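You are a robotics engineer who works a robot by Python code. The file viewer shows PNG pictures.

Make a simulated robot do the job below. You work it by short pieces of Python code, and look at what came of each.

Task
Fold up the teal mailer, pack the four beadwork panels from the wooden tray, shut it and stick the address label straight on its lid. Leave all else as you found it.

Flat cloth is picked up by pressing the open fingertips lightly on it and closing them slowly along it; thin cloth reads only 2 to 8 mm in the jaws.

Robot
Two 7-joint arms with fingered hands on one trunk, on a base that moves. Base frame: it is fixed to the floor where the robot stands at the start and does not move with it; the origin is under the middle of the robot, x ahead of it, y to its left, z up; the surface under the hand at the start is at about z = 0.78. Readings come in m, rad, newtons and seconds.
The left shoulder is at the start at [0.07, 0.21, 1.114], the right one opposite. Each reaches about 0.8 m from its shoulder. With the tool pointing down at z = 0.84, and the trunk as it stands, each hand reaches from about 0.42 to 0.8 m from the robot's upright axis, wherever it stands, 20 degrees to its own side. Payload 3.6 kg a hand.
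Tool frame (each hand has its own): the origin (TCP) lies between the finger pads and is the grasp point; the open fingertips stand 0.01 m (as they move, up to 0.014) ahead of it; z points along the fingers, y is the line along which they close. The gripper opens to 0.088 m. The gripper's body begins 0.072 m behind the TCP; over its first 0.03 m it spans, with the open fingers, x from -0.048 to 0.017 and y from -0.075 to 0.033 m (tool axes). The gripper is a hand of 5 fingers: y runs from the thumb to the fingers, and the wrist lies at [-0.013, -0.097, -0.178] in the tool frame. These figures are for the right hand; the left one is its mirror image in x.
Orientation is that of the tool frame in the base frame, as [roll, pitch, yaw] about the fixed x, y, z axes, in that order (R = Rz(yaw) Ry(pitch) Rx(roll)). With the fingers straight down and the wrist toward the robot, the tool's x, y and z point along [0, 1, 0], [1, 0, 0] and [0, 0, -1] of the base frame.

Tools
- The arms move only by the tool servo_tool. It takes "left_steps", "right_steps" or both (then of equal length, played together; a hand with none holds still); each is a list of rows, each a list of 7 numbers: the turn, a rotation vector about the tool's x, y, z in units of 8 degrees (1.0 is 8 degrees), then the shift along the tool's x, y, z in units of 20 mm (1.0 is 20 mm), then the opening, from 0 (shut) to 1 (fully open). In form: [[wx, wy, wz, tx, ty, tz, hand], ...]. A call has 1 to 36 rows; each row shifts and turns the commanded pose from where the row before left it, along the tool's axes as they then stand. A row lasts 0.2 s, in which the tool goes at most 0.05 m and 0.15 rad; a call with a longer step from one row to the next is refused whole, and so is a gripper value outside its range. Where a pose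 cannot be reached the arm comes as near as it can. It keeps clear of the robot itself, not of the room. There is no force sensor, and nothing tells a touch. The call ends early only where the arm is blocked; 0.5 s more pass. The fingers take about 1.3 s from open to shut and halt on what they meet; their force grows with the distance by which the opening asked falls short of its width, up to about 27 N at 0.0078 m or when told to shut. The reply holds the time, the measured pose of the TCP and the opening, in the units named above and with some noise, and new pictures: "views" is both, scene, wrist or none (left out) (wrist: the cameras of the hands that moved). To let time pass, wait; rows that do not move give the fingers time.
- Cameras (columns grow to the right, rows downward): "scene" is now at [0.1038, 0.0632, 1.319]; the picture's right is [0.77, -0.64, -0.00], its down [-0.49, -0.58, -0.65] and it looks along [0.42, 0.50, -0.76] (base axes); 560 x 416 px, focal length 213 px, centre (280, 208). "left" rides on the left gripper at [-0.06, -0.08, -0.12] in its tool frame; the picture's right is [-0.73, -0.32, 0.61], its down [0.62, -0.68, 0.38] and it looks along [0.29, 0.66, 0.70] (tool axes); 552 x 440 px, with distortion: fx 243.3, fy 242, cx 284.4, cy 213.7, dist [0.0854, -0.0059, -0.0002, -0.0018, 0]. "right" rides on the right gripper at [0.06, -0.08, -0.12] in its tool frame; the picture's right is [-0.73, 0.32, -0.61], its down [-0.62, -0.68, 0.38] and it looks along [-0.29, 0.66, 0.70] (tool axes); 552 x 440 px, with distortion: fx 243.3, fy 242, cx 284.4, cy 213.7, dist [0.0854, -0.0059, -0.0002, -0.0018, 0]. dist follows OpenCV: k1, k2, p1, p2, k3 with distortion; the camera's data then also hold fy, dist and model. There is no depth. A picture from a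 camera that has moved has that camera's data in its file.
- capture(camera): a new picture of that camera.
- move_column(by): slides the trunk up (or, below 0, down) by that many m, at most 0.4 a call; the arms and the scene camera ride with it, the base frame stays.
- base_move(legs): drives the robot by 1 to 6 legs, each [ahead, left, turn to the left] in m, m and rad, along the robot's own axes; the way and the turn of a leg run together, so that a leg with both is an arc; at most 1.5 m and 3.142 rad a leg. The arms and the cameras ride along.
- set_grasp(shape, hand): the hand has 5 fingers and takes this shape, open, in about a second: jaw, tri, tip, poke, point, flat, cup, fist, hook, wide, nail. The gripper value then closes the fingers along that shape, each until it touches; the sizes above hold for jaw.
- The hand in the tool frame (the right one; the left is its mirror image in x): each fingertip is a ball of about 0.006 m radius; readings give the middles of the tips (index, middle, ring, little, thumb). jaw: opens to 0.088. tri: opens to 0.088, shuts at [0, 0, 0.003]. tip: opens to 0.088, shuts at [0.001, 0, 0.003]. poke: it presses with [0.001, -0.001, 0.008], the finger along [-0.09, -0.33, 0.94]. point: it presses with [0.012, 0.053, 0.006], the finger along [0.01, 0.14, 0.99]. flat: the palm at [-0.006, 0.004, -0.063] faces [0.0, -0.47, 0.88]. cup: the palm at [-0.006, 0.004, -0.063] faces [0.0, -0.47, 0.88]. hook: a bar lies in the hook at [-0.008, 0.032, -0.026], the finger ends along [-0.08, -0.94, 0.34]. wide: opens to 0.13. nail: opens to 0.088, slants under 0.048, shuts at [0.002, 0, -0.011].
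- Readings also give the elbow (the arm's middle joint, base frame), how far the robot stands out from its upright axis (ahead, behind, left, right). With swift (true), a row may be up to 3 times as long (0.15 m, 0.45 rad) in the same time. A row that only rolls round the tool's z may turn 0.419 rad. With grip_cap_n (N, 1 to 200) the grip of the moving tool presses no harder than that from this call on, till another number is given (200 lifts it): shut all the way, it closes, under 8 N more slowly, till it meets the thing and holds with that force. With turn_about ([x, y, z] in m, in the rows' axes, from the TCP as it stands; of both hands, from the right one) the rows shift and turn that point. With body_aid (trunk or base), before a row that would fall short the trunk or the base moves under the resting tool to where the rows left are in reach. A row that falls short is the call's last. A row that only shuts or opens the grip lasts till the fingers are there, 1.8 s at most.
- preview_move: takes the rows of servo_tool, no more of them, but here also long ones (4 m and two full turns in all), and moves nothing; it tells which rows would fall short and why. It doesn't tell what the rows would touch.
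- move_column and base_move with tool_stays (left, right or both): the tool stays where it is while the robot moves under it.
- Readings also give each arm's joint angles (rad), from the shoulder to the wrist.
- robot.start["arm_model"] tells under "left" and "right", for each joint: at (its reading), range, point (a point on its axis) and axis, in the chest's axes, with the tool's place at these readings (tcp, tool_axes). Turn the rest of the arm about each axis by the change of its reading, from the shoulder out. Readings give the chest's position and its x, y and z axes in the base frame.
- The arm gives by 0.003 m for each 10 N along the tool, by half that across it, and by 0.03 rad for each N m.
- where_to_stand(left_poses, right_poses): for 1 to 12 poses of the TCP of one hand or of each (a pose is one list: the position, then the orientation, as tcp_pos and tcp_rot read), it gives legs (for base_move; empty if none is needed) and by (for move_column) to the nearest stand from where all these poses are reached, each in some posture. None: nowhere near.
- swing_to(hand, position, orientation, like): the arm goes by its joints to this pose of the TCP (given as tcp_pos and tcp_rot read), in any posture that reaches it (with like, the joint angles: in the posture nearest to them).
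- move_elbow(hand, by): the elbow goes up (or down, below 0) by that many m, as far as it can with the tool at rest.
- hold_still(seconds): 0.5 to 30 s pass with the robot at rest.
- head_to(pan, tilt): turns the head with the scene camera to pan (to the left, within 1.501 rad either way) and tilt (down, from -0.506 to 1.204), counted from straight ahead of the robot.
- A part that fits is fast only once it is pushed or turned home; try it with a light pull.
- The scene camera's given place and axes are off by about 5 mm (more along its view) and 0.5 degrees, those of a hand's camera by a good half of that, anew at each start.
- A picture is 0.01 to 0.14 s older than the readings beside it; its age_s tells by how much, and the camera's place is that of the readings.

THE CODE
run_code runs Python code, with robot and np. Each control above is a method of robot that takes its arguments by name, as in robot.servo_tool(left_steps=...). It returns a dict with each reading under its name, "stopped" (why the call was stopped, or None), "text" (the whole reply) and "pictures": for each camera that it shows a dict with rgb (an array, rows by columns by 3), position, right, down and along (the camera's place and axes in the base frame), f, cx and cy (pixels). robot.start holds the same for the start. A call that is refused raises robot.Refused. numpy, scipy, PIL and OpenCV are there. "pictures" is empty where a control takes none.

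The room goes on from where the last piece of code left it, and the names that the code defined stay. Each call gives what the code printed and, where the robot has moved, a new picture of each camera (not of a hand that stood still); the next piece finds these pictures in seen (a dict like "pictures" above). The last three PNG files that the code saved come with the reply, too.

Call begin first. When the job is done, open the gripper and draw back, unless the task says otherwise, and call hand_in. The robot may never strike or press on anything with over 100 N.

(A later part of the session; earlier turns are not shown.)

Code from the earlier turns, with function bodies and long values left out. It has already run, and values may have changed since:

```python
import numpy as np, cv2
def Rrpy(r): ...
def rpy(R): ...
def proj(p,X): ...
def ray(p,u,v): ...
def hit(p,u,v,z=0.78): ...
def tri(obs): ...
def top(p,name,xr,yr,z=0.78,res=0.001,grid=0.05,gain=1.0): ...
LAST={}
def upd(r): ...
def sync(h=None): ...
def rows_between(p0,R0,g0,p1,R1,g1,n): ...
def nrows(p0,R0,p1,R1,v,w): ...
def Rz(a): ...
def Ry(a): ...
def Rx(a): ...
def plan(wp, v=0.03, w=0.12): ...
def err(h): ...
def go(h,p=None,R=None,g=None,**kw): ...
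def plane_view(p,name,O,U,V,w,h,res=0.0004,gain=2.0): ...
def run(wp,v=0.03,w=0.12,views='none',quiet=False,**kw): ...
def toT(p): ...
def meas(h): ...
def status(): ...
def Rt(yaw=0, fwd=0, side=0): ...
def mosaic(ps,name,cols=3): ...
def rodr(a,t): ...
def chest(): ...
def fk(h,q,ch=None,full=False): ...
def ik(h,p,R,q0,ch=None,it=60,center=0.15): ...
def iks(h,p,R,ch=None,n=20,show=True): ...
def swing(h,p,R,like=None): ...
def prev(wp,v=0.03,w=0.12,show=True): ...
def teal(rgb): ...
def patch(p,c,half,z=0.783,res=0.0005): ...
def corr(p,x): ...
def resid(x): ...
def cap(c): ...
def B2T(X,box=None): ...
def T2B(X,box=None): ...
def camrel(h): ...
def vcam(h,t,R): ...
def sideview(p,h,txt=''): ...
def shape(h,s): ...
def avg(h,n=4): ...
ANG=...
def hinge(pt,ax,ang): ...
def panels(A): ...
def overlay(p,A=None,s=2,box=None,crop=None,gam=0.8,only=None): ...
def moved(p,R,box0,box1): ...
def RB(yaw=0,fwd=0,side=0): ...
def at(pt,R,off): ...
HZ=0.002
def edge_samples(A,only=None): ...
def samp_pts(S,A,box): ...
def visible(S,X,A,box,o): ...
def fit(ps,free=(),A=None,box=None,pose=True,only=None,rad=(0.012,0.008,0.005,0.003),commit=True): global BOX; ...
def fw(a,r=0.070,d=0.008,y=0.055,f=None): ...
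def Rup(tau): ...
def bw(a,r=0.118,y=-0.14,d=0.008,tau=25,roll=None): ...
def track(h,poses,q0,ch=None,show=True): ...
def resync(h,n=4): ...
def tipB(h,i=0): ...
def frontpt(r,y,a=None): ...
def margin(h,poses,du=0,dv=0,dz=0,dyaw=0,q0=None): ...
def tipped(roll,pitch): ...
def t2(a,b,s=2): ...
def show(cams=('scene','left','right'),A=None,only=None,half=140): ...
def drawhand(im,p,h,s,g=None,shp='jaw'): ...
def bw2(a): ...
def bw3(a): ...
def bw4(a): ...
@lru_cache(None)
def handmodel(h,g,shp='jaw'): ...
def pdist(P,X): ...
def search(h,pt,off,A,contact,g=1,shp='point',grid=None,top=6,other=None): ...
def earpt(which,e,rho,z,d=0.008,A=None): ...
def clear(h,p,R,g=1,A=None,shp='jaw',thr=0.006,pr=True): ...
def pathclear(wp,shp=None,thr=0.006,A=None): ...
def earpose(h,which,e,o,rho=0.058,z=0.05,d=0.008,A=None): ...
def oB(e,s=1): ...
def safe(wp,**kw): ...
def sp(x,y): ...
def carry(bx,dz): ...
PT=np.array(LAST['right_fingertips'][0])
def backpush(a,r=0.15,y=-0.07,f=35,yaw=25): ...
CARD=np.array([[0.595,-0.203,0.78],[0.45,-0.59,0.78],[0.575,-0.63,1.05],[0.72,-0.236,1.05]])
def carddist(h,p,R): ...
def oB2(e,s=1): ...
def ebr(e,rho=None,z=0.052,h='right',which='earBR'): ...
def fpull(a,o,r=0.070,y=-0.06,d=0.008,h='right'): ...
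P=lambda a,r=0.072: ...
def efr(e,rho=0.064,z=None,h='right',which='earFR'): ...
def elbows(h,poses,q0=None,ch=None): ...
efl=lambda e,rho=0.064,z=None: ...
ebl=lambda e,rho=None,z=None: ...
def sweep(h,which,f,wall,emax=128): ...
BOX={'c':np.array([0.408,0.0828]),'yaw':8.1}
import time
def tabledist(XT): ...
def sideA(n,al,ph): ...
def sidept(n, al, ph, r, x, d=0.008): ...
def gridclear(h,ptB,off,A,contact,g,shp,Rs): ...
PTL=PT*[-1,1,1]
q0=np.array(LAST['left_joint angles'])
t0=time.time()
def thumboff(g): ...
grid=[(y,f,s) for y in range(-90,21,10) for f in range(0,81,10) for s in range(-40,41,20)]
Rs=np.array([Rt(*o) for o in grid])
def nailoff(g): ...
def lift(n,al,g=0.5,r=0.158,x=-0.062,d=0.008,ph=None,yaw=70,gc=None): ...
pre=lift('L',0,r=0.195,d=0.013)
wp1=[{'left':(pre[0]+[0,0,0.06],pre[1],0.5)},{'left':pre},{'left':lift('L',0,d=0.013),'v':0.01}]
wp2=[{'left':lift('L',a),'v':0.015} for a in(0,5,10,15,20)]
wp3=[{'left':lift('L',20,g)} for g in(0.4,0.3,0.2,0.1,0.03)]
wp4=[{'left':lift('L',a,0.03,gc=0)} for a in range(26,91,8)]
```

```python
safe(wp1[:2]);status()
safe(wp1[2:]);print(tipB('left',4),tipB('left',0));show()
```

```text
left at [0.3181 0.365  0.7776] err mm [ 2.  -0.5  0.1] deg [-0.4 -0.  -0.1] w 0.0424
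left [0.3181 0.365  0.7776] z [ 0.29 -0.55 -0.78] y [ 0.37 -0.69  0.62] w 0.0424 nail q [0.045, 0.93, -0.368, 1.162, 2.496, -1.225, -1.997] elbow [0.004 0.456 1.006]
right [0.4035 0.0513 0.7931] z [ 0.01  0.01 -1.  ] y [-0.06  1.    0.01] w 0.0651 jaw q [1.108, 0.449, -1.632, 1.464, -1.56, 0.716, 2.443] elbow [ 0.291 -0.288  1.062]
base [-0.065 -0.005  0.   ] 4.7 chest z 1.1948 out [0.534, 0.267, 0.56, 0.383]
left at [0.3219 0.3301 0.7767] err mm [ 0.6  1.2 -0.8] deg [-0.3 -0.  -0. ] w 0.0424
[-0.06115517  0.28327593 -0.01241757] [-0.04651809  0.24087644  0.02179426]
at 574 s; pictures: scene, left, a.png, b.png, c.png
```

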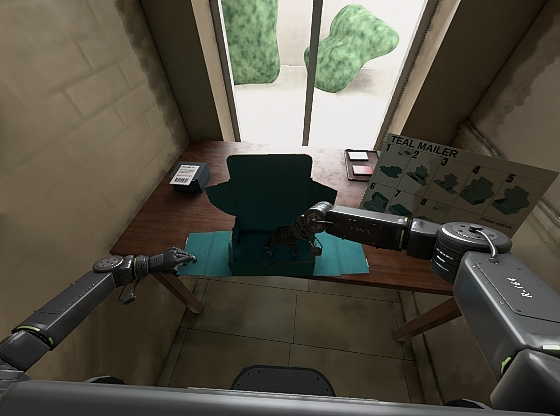

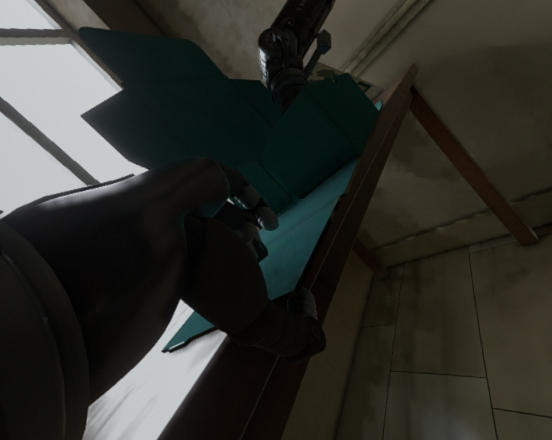

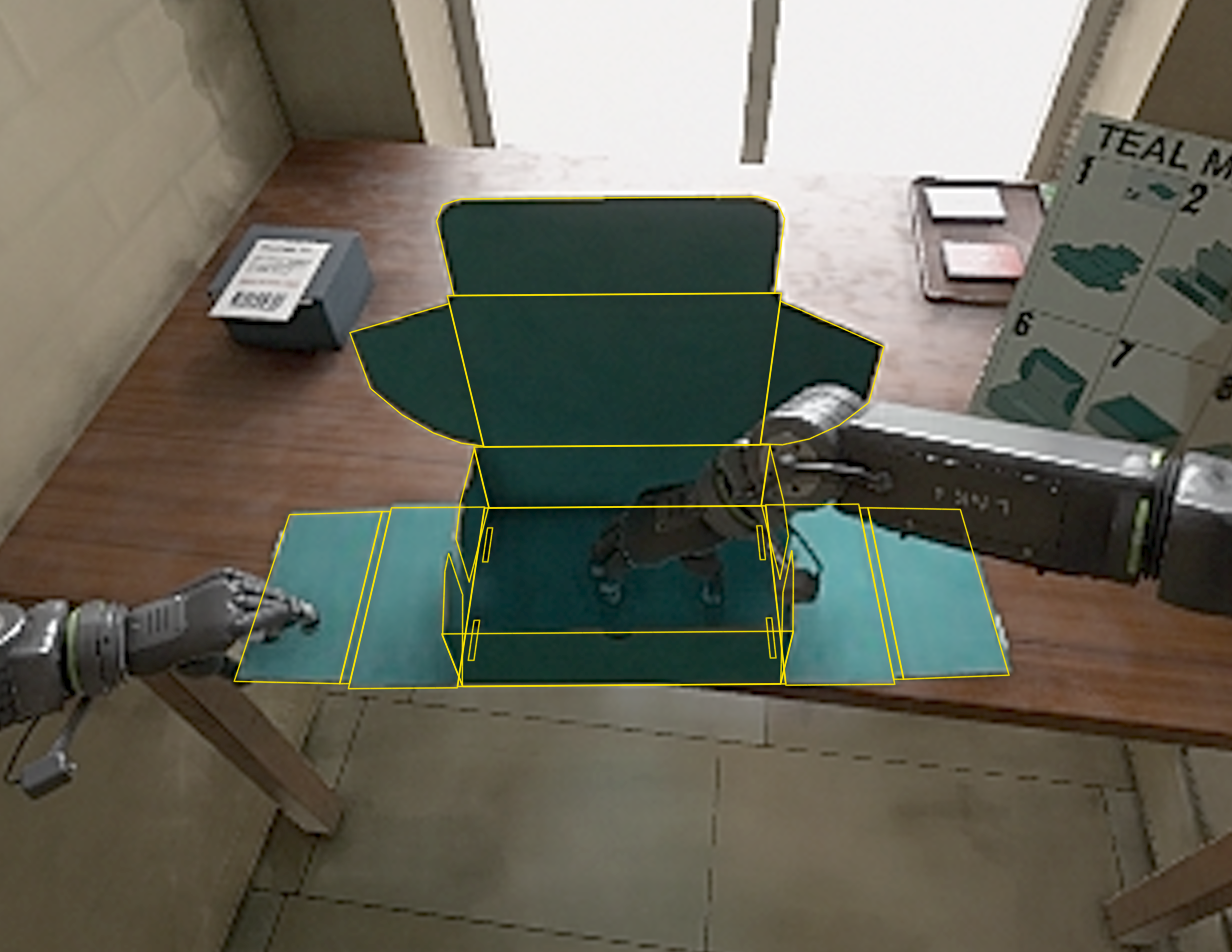

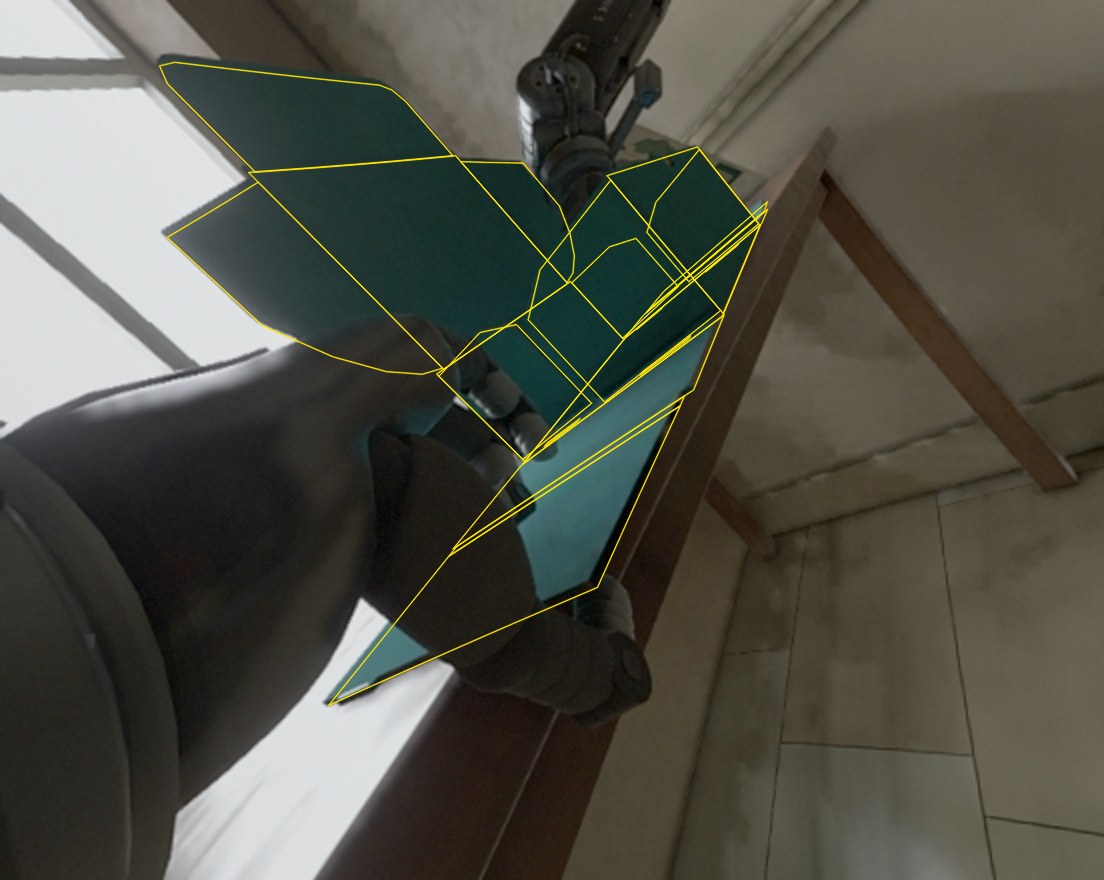

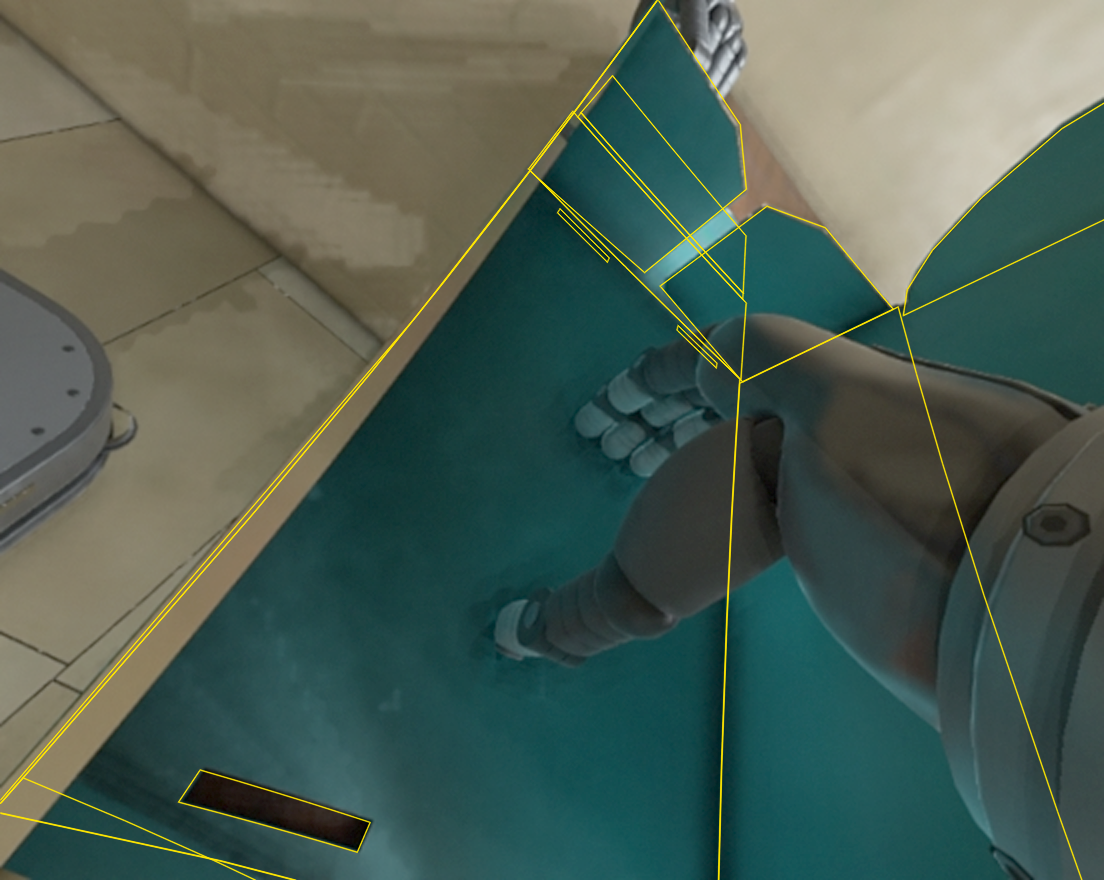

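```python
wp2=[{'left':lift('L',0,r=0.153,d=0.012),'v':0.01}]+[{'left':lift('L',a,r=0.153),'v':0.015} for a in(0,5,10,15,20)]
safe(wp2)
ANG.update(sideA('L',20,18))
ps=[cap(c) for c in('scene','left','right')]
fit(ps,['sideL','stripL','inL'],commit=False);show(('scene','left'))
```

```text
left at [0.3223 0.3091 0.853 ] err mm [ 1.3  1.2 -0.3] deg [-0.1 -0.2 -0.1] w 0.0434
fit [0.4084 0.0832] 7.97 {'sideL': np.float64(22.8), 'stripL': np.float64(6.6), 'inL': np.float64(3.0)} n [290, 158, 153] med 0.59
at 576 s; pictures: scene, left, a.png, b.png
```

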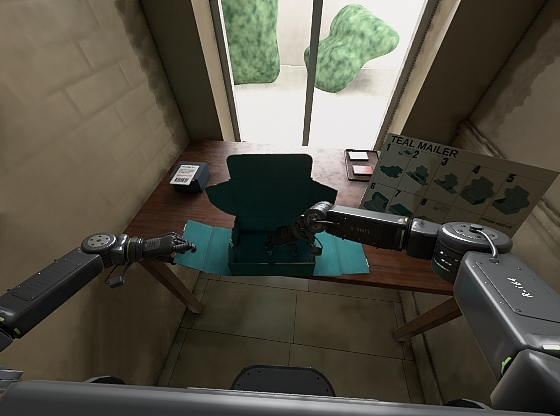

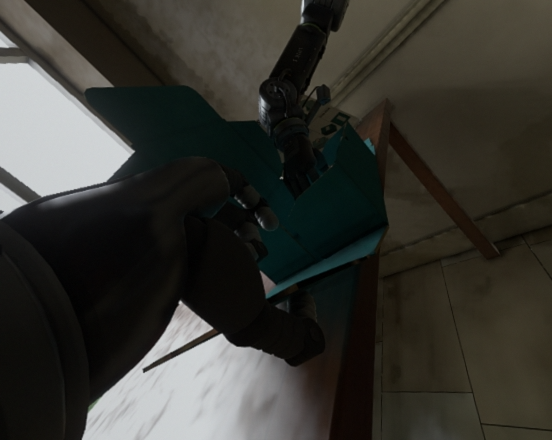

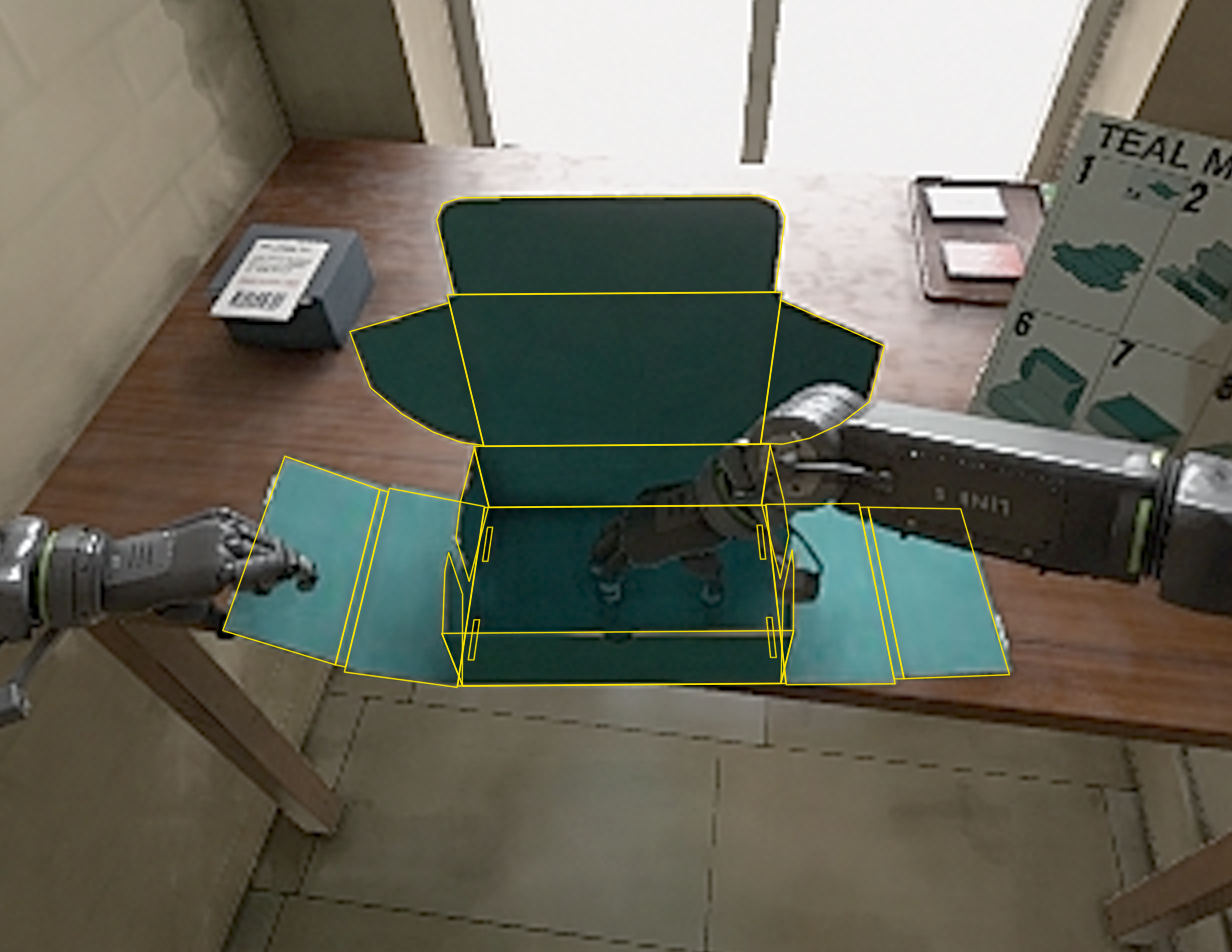

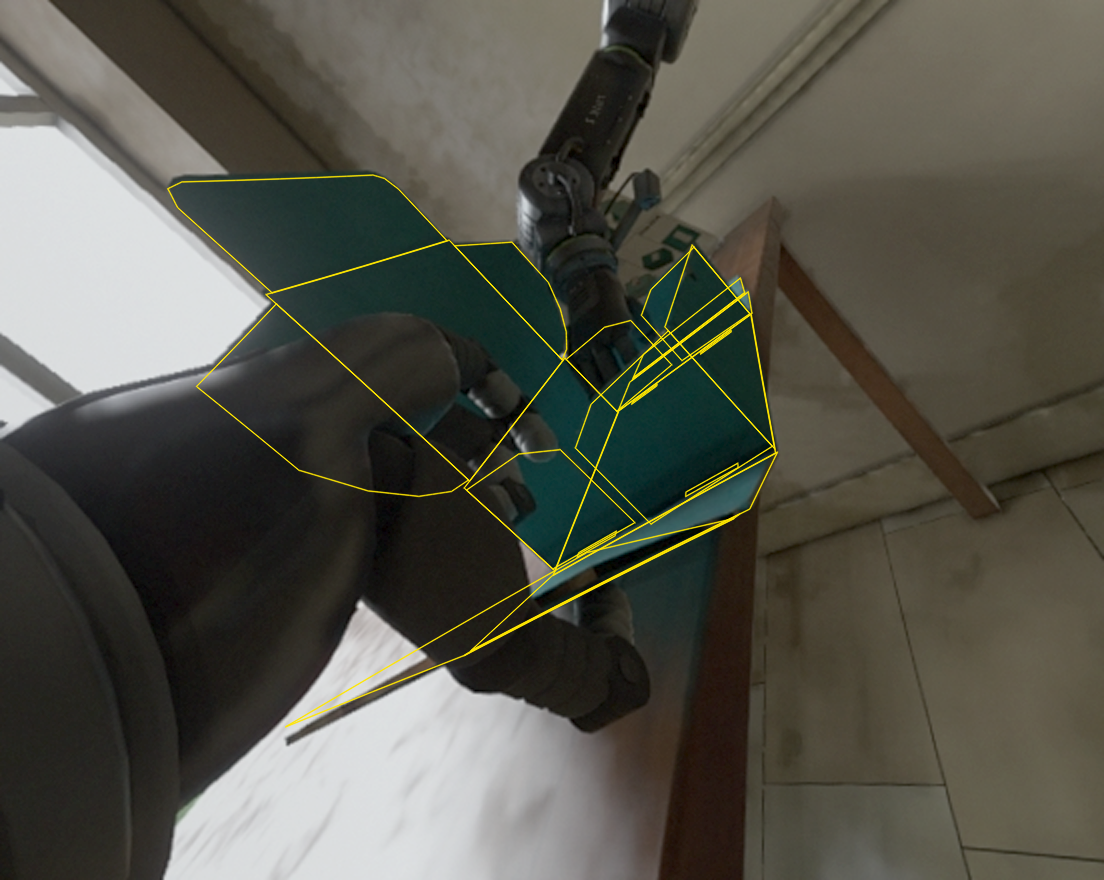

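```python
phi=lambda a: np.interp(a,[0,23,45,90],[0,10,26,34])
L=lambda a,ph=None: lift('L',a,r=0.153,ph=phi(a) if ph is None else ph)
safe([{'left':L(a)} for a in(28,36,44,52,60)],v=0.025)
ANG.update(sideA('L',60,phi(60)))
ps=[cap(c) for c in('scene','left','right')]
a,b=fit(ps,['sideL','stripL','inL'],commit=False)
if abs(a['sideL']-60)<8:
    safe([{'left':L(a)} for a in(68,76,82,87)],v=0.025)
    ANG.update(sideA('L',87,phi(87)))
    ps=[cap(c) for c in('scene','left','right')]
    a,b=fit(ps,['sideL','stripL','inL','earFL','earBL'],A={**ANG,'earFL':87,'earBL':87},commit=False)
show()
```

```text
left at [0.3308 0.2241 0.9181] err mm [-0.5  2.   0.7] deg [-0.1 -0.2 -0.2] w 0.0433
fit [0.4085 0.0817] 8.0 {'sideL': np.float64(64.7), 'stripL': np.float64(-9.7), 'inL': np.float64(24.9)} n [268, 138, 143] med 0.58
left at [0.3413 0.152  0.9152] err mm [ 0.6  1.4 -0.1] deg [-0.1 -0.2  0. ] w 0.0442
fit [0.4077 0.0843] 7.73 {'sideL': np.float64(93.5), 'stripL': np.float64(-48.9), 'inL': np.float64(72.8), 'earFL': np.float64(88.9), 'earBL': np.float64(91.5)} n [236, 143, 145] med 0.59
at 580 s; pictures: scene, left, a.png, b.png, c.png
```

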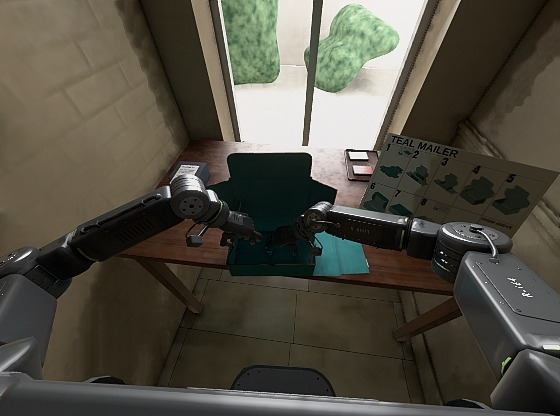

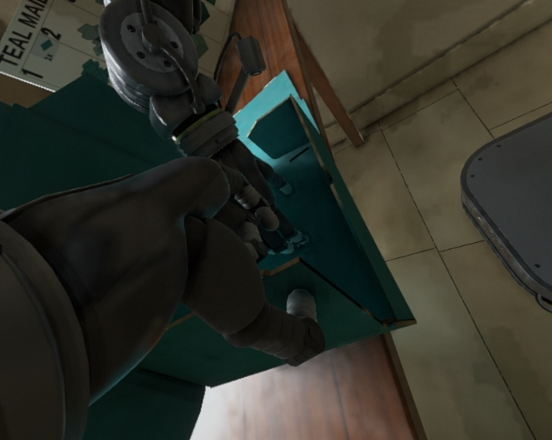

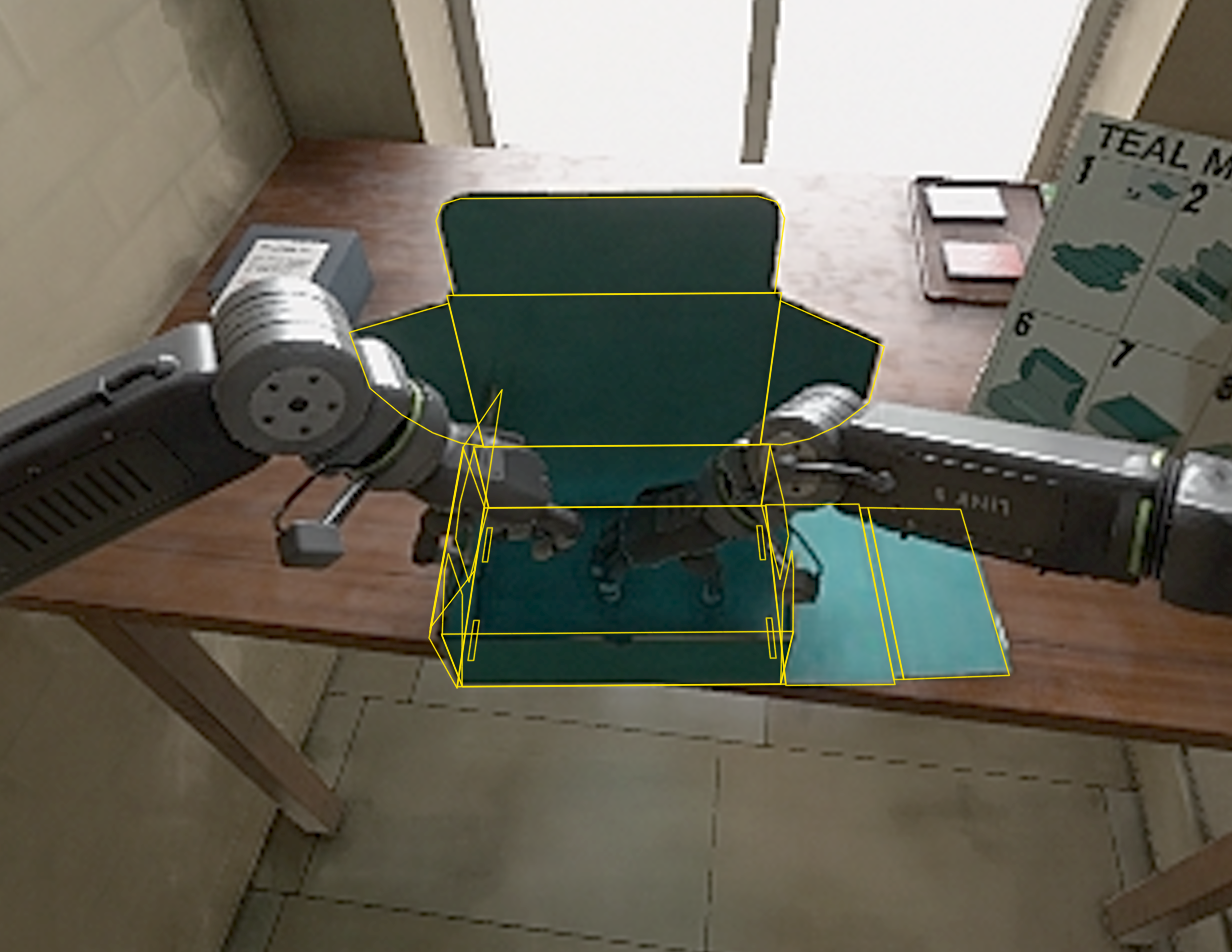

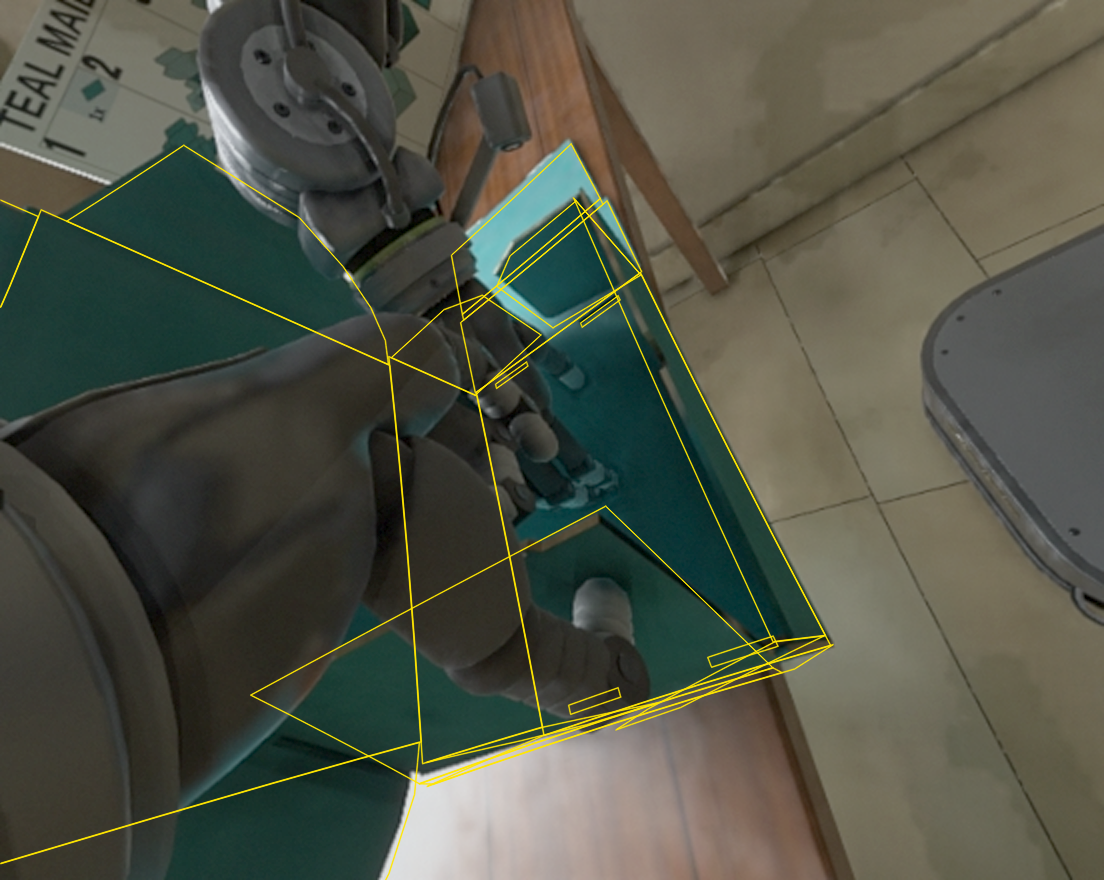

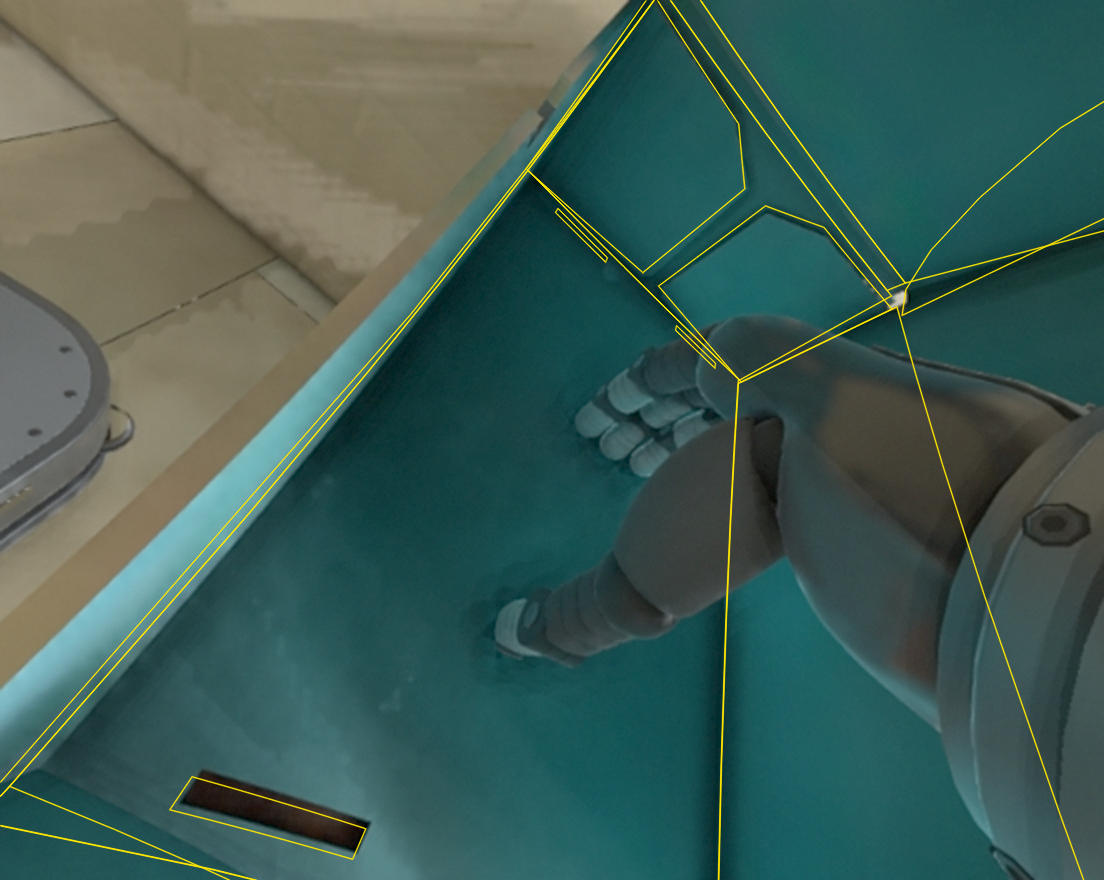

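```python
_panels0=panels
def panels(A):
    A=dict(A)
    for n in 'LR':
        ph=A.get('phi'+n,0);A['strip'+n]=A['strip'+n]+ph/2;A['in'+n]=A['in'+n]+ph/2
    return _panels0(A)
def sideA(n,al,ph): return {'side'+n:al,'phi'+n:ph,'strip'+n:0,'in'+n:0}
ANG.update(sideA('L',89,30));ANG.update(phiR=0,earFL=89,earBL=89,front=85,back=87)
fit(ps,['sideL','phiL','front','back','lid'],commit=True)
def clasp(n,al,ph,s=0.045,zt=0.052,x=-0.012,gap=None,f=None,yaw=None,gs=0):
    sg=1 if n=='L' else -1
    F=sidept(n,al,ph,0.09+s,x,0.0075)
    gap=np.interp(ph,[0,50,80],[0.02,0.008,0]) if gap is None else gap
    Th=sidept(n,al,0,zt,x,0.008+gap);d=F-Th
    ff=np.degrees(np.arctan2(d[2],-sg*d[1]));g=(np.linalg.norm(d)/2-0.006)/0.044
    if f is not None: ff=f;g=1 if ph<40 else g
    g=float(np.clip(g,0,1));yaw=np.interp(al+ph,[50,120,200],[70,78,90]) if yaw is None else yaw
    R=RB(-sg*yaw,ff);off=np.array([-sg*0.005,0.006+0.044*g,0.002])
    return at(B2T(F),R,off),R,max(0,g-gs),ff
ST=[(48,0,60),(60,8,60),(75,20,60),(90,32,58),(90,50,58),(90,70,None),(90,90,None),(90,110,None),(90,130,None),(90,150,None),(90,165,None),(90,180,None)]
for al,ph,f in ST:
    p,R,g,ff=clasp('L',al,ph,f=f);print(al,ph,'fwd %.0f g %.2f'%(ff,g),np.round(T2B(p),3),end='');clear('left',p,R,g,sideA('L',al,ph),'jaw',0.006)
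elbows('left',[clasp('L',al,ph,f=f) for al,ph,f in ST])
```

```text
fit [0.4087 0.0842] 7.59 {'sideL': np.float64(89.4), 'phiL': np.float64(27.4), 'front': np.float64(88.2), 'back': np.float64(89.9), 'lid': np.float64(-2.2)} n [231, 148, 143] med 0.62
48 0 fwd 60 g 1.00 [-0.016  0.247  0.055]    {'index-inL': 0, 'middle-inL': 3, 'thumb-table': 4}
60 8 fwd 60 g 1.00 [-0.015  0.22   0.077]    {'index-inL': 0, 'middle-inL': 3}
75 20 fwd 60 g 1.00 [-0.014  0.177  0.092]    {'index-inL': 0, 'middle-inL': 3}
90 32 fwd 58 g 1.00 [-0.013  0.134  0.093]    {'index-inL': 0, 'middle-inL': 1}
90 50 fwd 58 g 0.85 [-0.011  0.117  0.09 ]    {'middle-inL': 0, 'index-inL': 0, 'thumb-sideL': 5, 'ring-inL': 5}
90 70 fwd 47 g 0.78 [-0.01   0.11   0.085]    {'middle-inL': 0, 'index-inL': 0, 'thumb-sideL': 3, 'ring-inL': 3, 'thumb-earFL': 6}
90 90 fwd 37 g 0.69 [-0.009  0.105  0.077]    {'middle-inL': -1, 'thumb-sideL': 0, 'index-inL': 0, 'ring-inL': 2, 'thumb-earFL': 3}
90 110 fwd 24 g 0.60 [-0.007  0.104  0.069]    {'middle-inL': -1, 'thumb-sideL': 0, 'index-inL': 0, 'ring-inL': 1, 'thumb-earFL': 3}
90 130 fwd 11 g 0.49 [-0.007  0.106  0.061]    {'middle-inL': -1, 'thumb-sideL': 0, 'index-inL': 0, 'ring-inL': 1, 'thumb-earFL': 3, 'thumb-stripL': 3}
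90 150 fwd -4 g 0.37 [-0.007  0.11   0.055]    {'thumb-sideL': -2, 'thumb-stripL': -2, 'middle-inL': 0, 'index-inL': 0, 'thumb-earFL': 1, 'ring-inL': 1, 'thenar-sideL': 3, 'thenar-stripL': 3, 'thumb-inL': 4, 'thenar-inL': 4}
90 165 fwd -16 g 0.27 [-0.007  0.115  0.051]    {'thumb-sideL': -7, 'thumb-stripL': -7, 'thumb-earFL': -2, 'thumb-inL': -2, 'middle-inL': -1, 'thenar-stripL': 0, 'thenar-inL': 0, 'index-inL': 0, 'ring-inL': 1, 'thenar-sideL': 2, 'thumb-earBL': 5}
90 180 fwd -32 g 0.17 [-0.007  0.12   0.048]    {'thumb-stripL': -10, 'thumb-sideL': -9, 'thumb-inL': -9, 'thumb-earFL': -6, 'thenar-stripL': -1, 'middle-inL': -1, 'thenar-inL': -1, 'index-inL': 0, 'ring-inL': 1, 'thumb-earBL': 3, 'index-earFL': 5, 'middle-earBL': 5, 'thenar-sideL': 5, 'ring-earBL': 6}
  mg 0.00 e 0.005 elbow [0.03 0.42 0.98] wrist [0.28 0.51 0.84] q [ 0.2  0.8 -0.3  1.   2.6 -1.4 -2. ]
  mg 0.05 e 0.000 elbow [0.03 0.42 0.97] wrist [0.29 0.49 0.86] q [ 0.1  0.7 -0.2  1.2  2.6 -1.4 -1.9]
  mg 0.12 e 0.000 elbow [0.03 0.41 0.96] wrist [0.31 0.45 0.88] q [ 0.1  0.7 -0.2  1.3  2.5 -1.3 -1.8]
  mg 0.19 e 0.000 elbow [0.04 0.4  0.96] wrist [0.32 0.41 0.88] q [ 0.2  0.7 -0.3  1.4  2.4 -1.2 -1.8]
  mg 0.17 e 0.000 elbow [0.05 0.39 0.96] wrist [0.34 0.4  0.88] q [ 0.2  0.6 -0.4  1.3  2.4 -1.2 -1.8]
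  mg 0.26 e 0.000 elbow [0.07 0.41 0.98] wrist [0.35 0.39 0.91] q [ 0.3  0.7 -0.5  1.4  2.3 -1.2 -1.7]
  mg 0.32 e 0.000 elbow [0.08 0.43 1.  ] wrist [0.37 0.37 0.94] q [ 0.4  0.8 -0.6  1.5  2.2 -1.1 -1.6]
  mg 0.36 e 0.000 elbow [0.11 0.44 1.02] wrist [0.38 0.35 0.97] q [ 0.6  0.8 -0.8  1.5  2.  -1.  -1.4]
  mg 0.42 e 0.000 elbow [0.12 0.44 1.05] wrist [0.38 0.32 1.  ] q [ 0.7  0.9 -1.   1.6  1.8 -1.  -1.2]
  mg 0.40 e 0.000 elbow [0.15 0.44 1.07] wrist [0.39 0.28 1.02] q [ 0.9  0.9 -1.3  1.7  1.6 -1.  -0.9]
  mg 0.35 e 0.000 elbow [0.18 0.43 1.1 ] wrist [0.39 0.24 1.03] q [ 1.1  0.8 -1.5  1.7  1.5 -1.1 -0.7]
  mg 0.27 e 0.000 elbow [0.22 0.4  1.14] wrist [0.4  0.19 1.03] q [ 1.4  0.7 -1.8  1.7  1.4 -1.1 -0.5]
at 580 s; pictures: none, as the robot has not moved
```

```python
def L2(n,ph,al=89.5,g=0.5,r=0.153,x=-0.062):
    s=1 if n=='L' else -1
    R=RB(-s*80,np.interp(ph,[34,60,100],[-7,-5,0]));return at(B2T(sidept(n,al,ph,r,x,0.008)),R,nailoff(g)),R,g
wp=[{'left':L2('L',ph)} for ph in(36,46,56,66,76,86,95)]
safe(wp,v=0.02)
ANG.update(sideA('L',89,92))
ps=[cap(c) for c in('scene','left','right')]
fit(ps,['sideL','phiL','front','back','lid'],commit=True);show()
```

```text
left at [0.3501 0.1065 0.8613] err mm [1.8 1.5 0.3] deg [0.3 0.  0. ] w 0.0438
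fit [0.4085 0.0842] 7.58 {'sideL': np.float64(93.1), 'phiL': np.float64(89.1), 'front': np.float64(88.5), 'back': np.float64(88.8), 'lid': np.float64(-0.7)} n [236, 81, 118] med 0.61
at 582 s; pictures: scene, left, a.png, b.png, c.png
```

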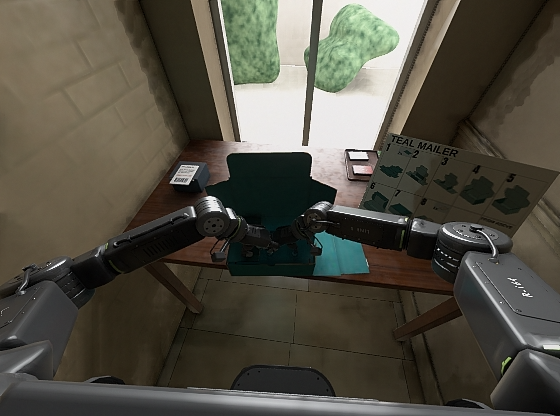

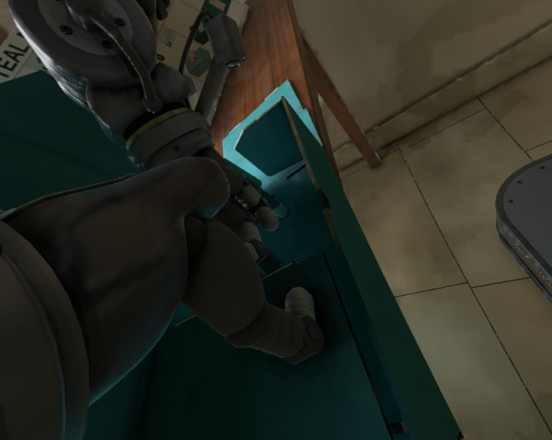

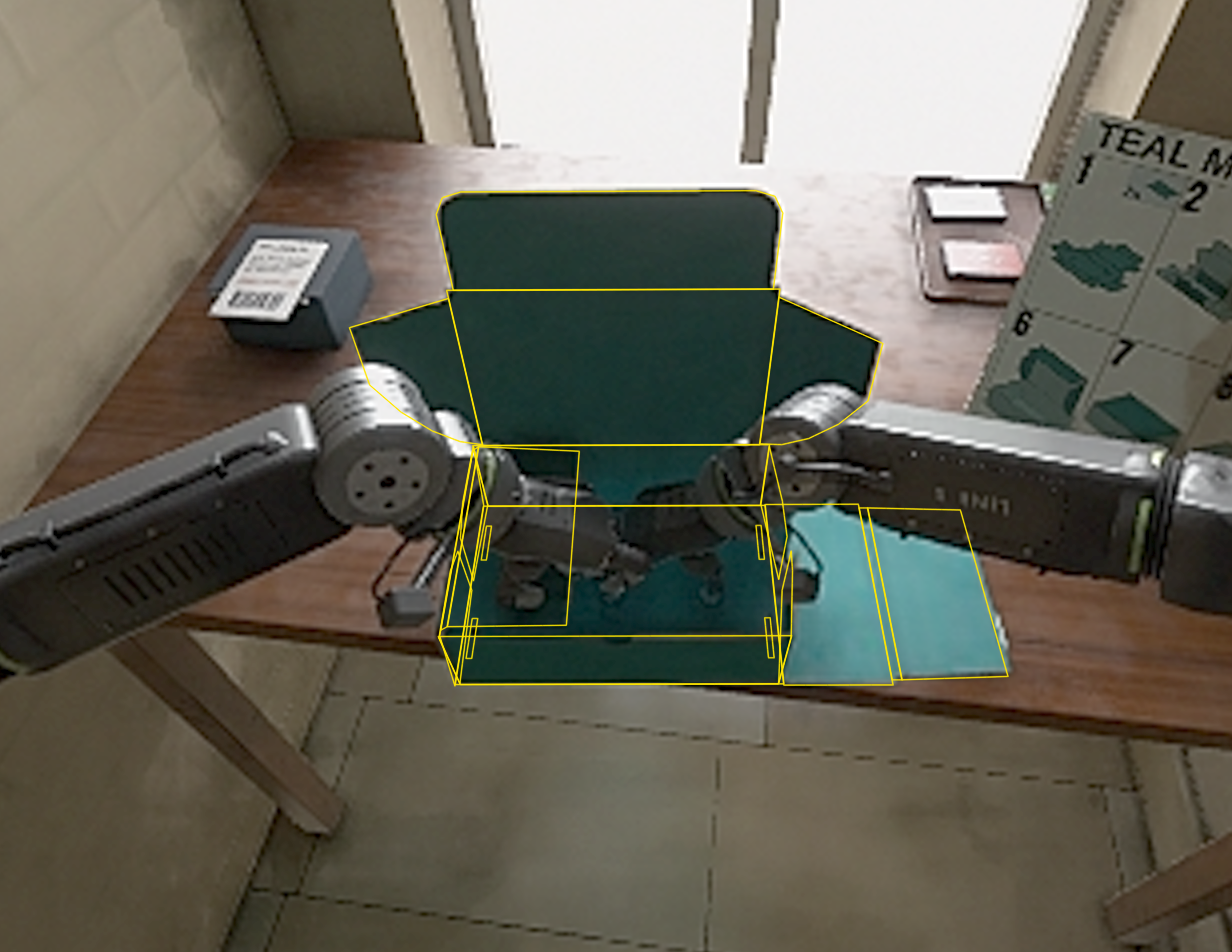

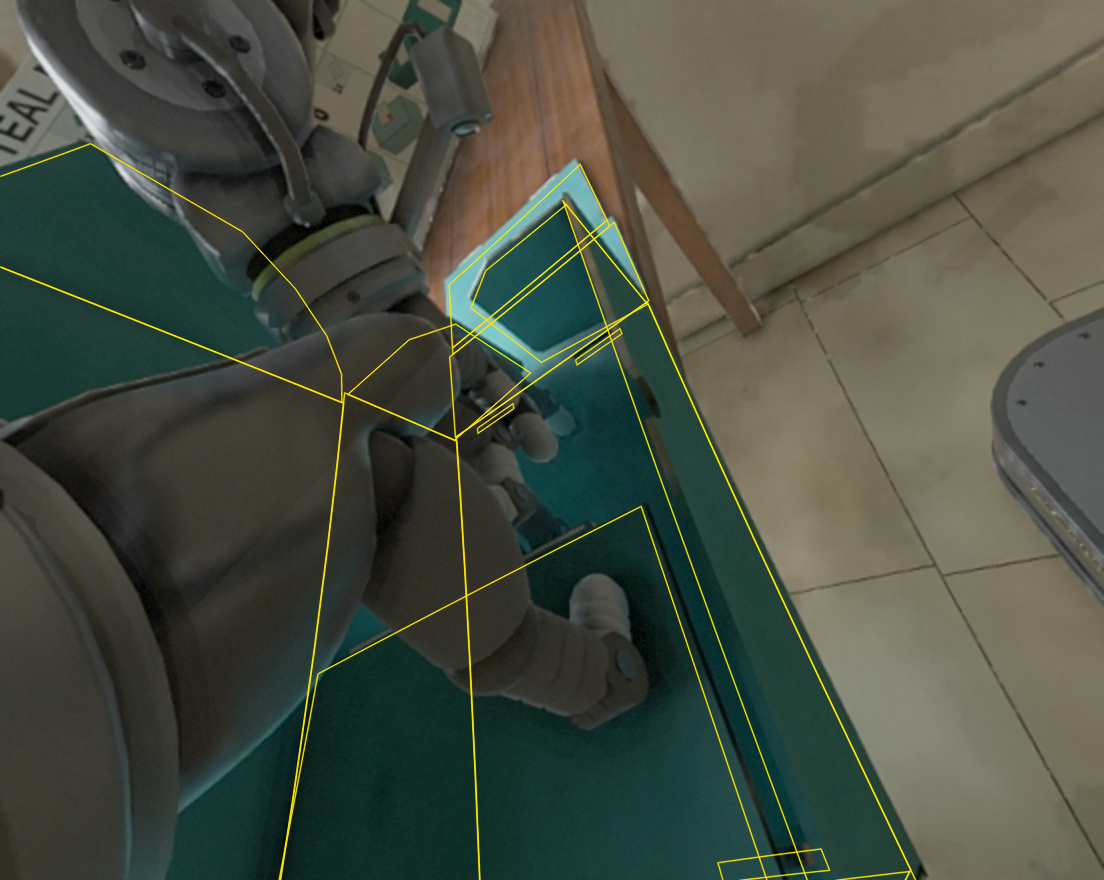

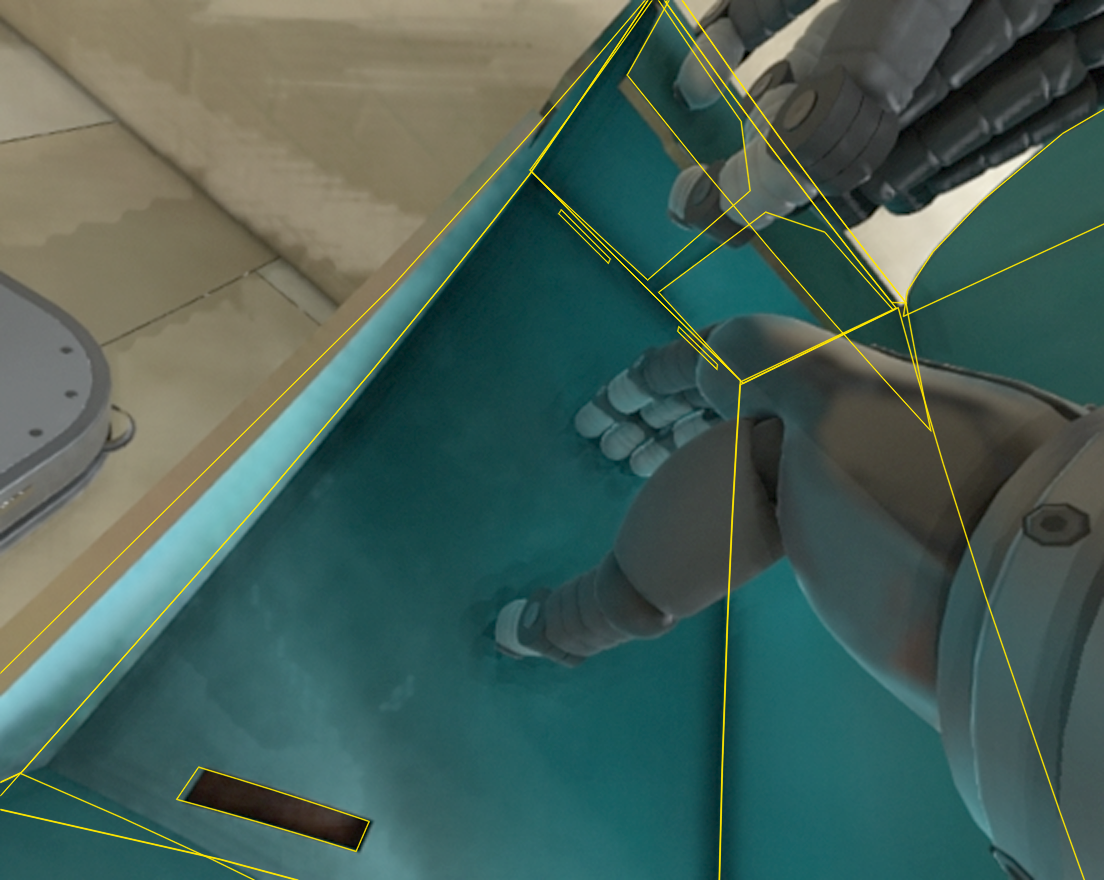

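```python
wp=[{'left':L2('L',ph)} for ph in(86,74,62)]+[{'left':lift('L',a,r=0.153,ph=ph)} for a,ph in((85,52),(78,44),(68,34),(58,27),(50,22))]
safe(wp,v=0.03)
ps=[cap(c) for c in('scene','left','right')]
for a0,p0 in((52,22),(56,32),(60,40)): a,b=fit(ps,['sideL','phiL'],A={**ANG,**sideA('L',a0,p0)},commit=False)
ANG.update(sideA('L',54,28));show()
```

```text
left at [0.3301 0.2538 0.9071] err mm [ 1.4  0.2 -0.6] deg [-0.2 -0.1 -0.1] w 0.043
fit [0.4088 0.0842] 7.79 {'sideL': np.float64(49.7), 'phiL': np.float64(27.8)} n [293, 148, 129] med 0.59
fit [0.4088 0.0843] 7.71 {'sideL': np.float64(49.8), 'phiL': np.float64(46.1)} n [296, 130, 120] med 0.59
fit [0.4088 0.0834] 7.83 {'sideL': np.float64(50.1), 'phiL': np.float64(62.0)} n [314, 130, 119] med 0.56
at 585 s; pictures: scene, left, a.png, b.png, c.png
```

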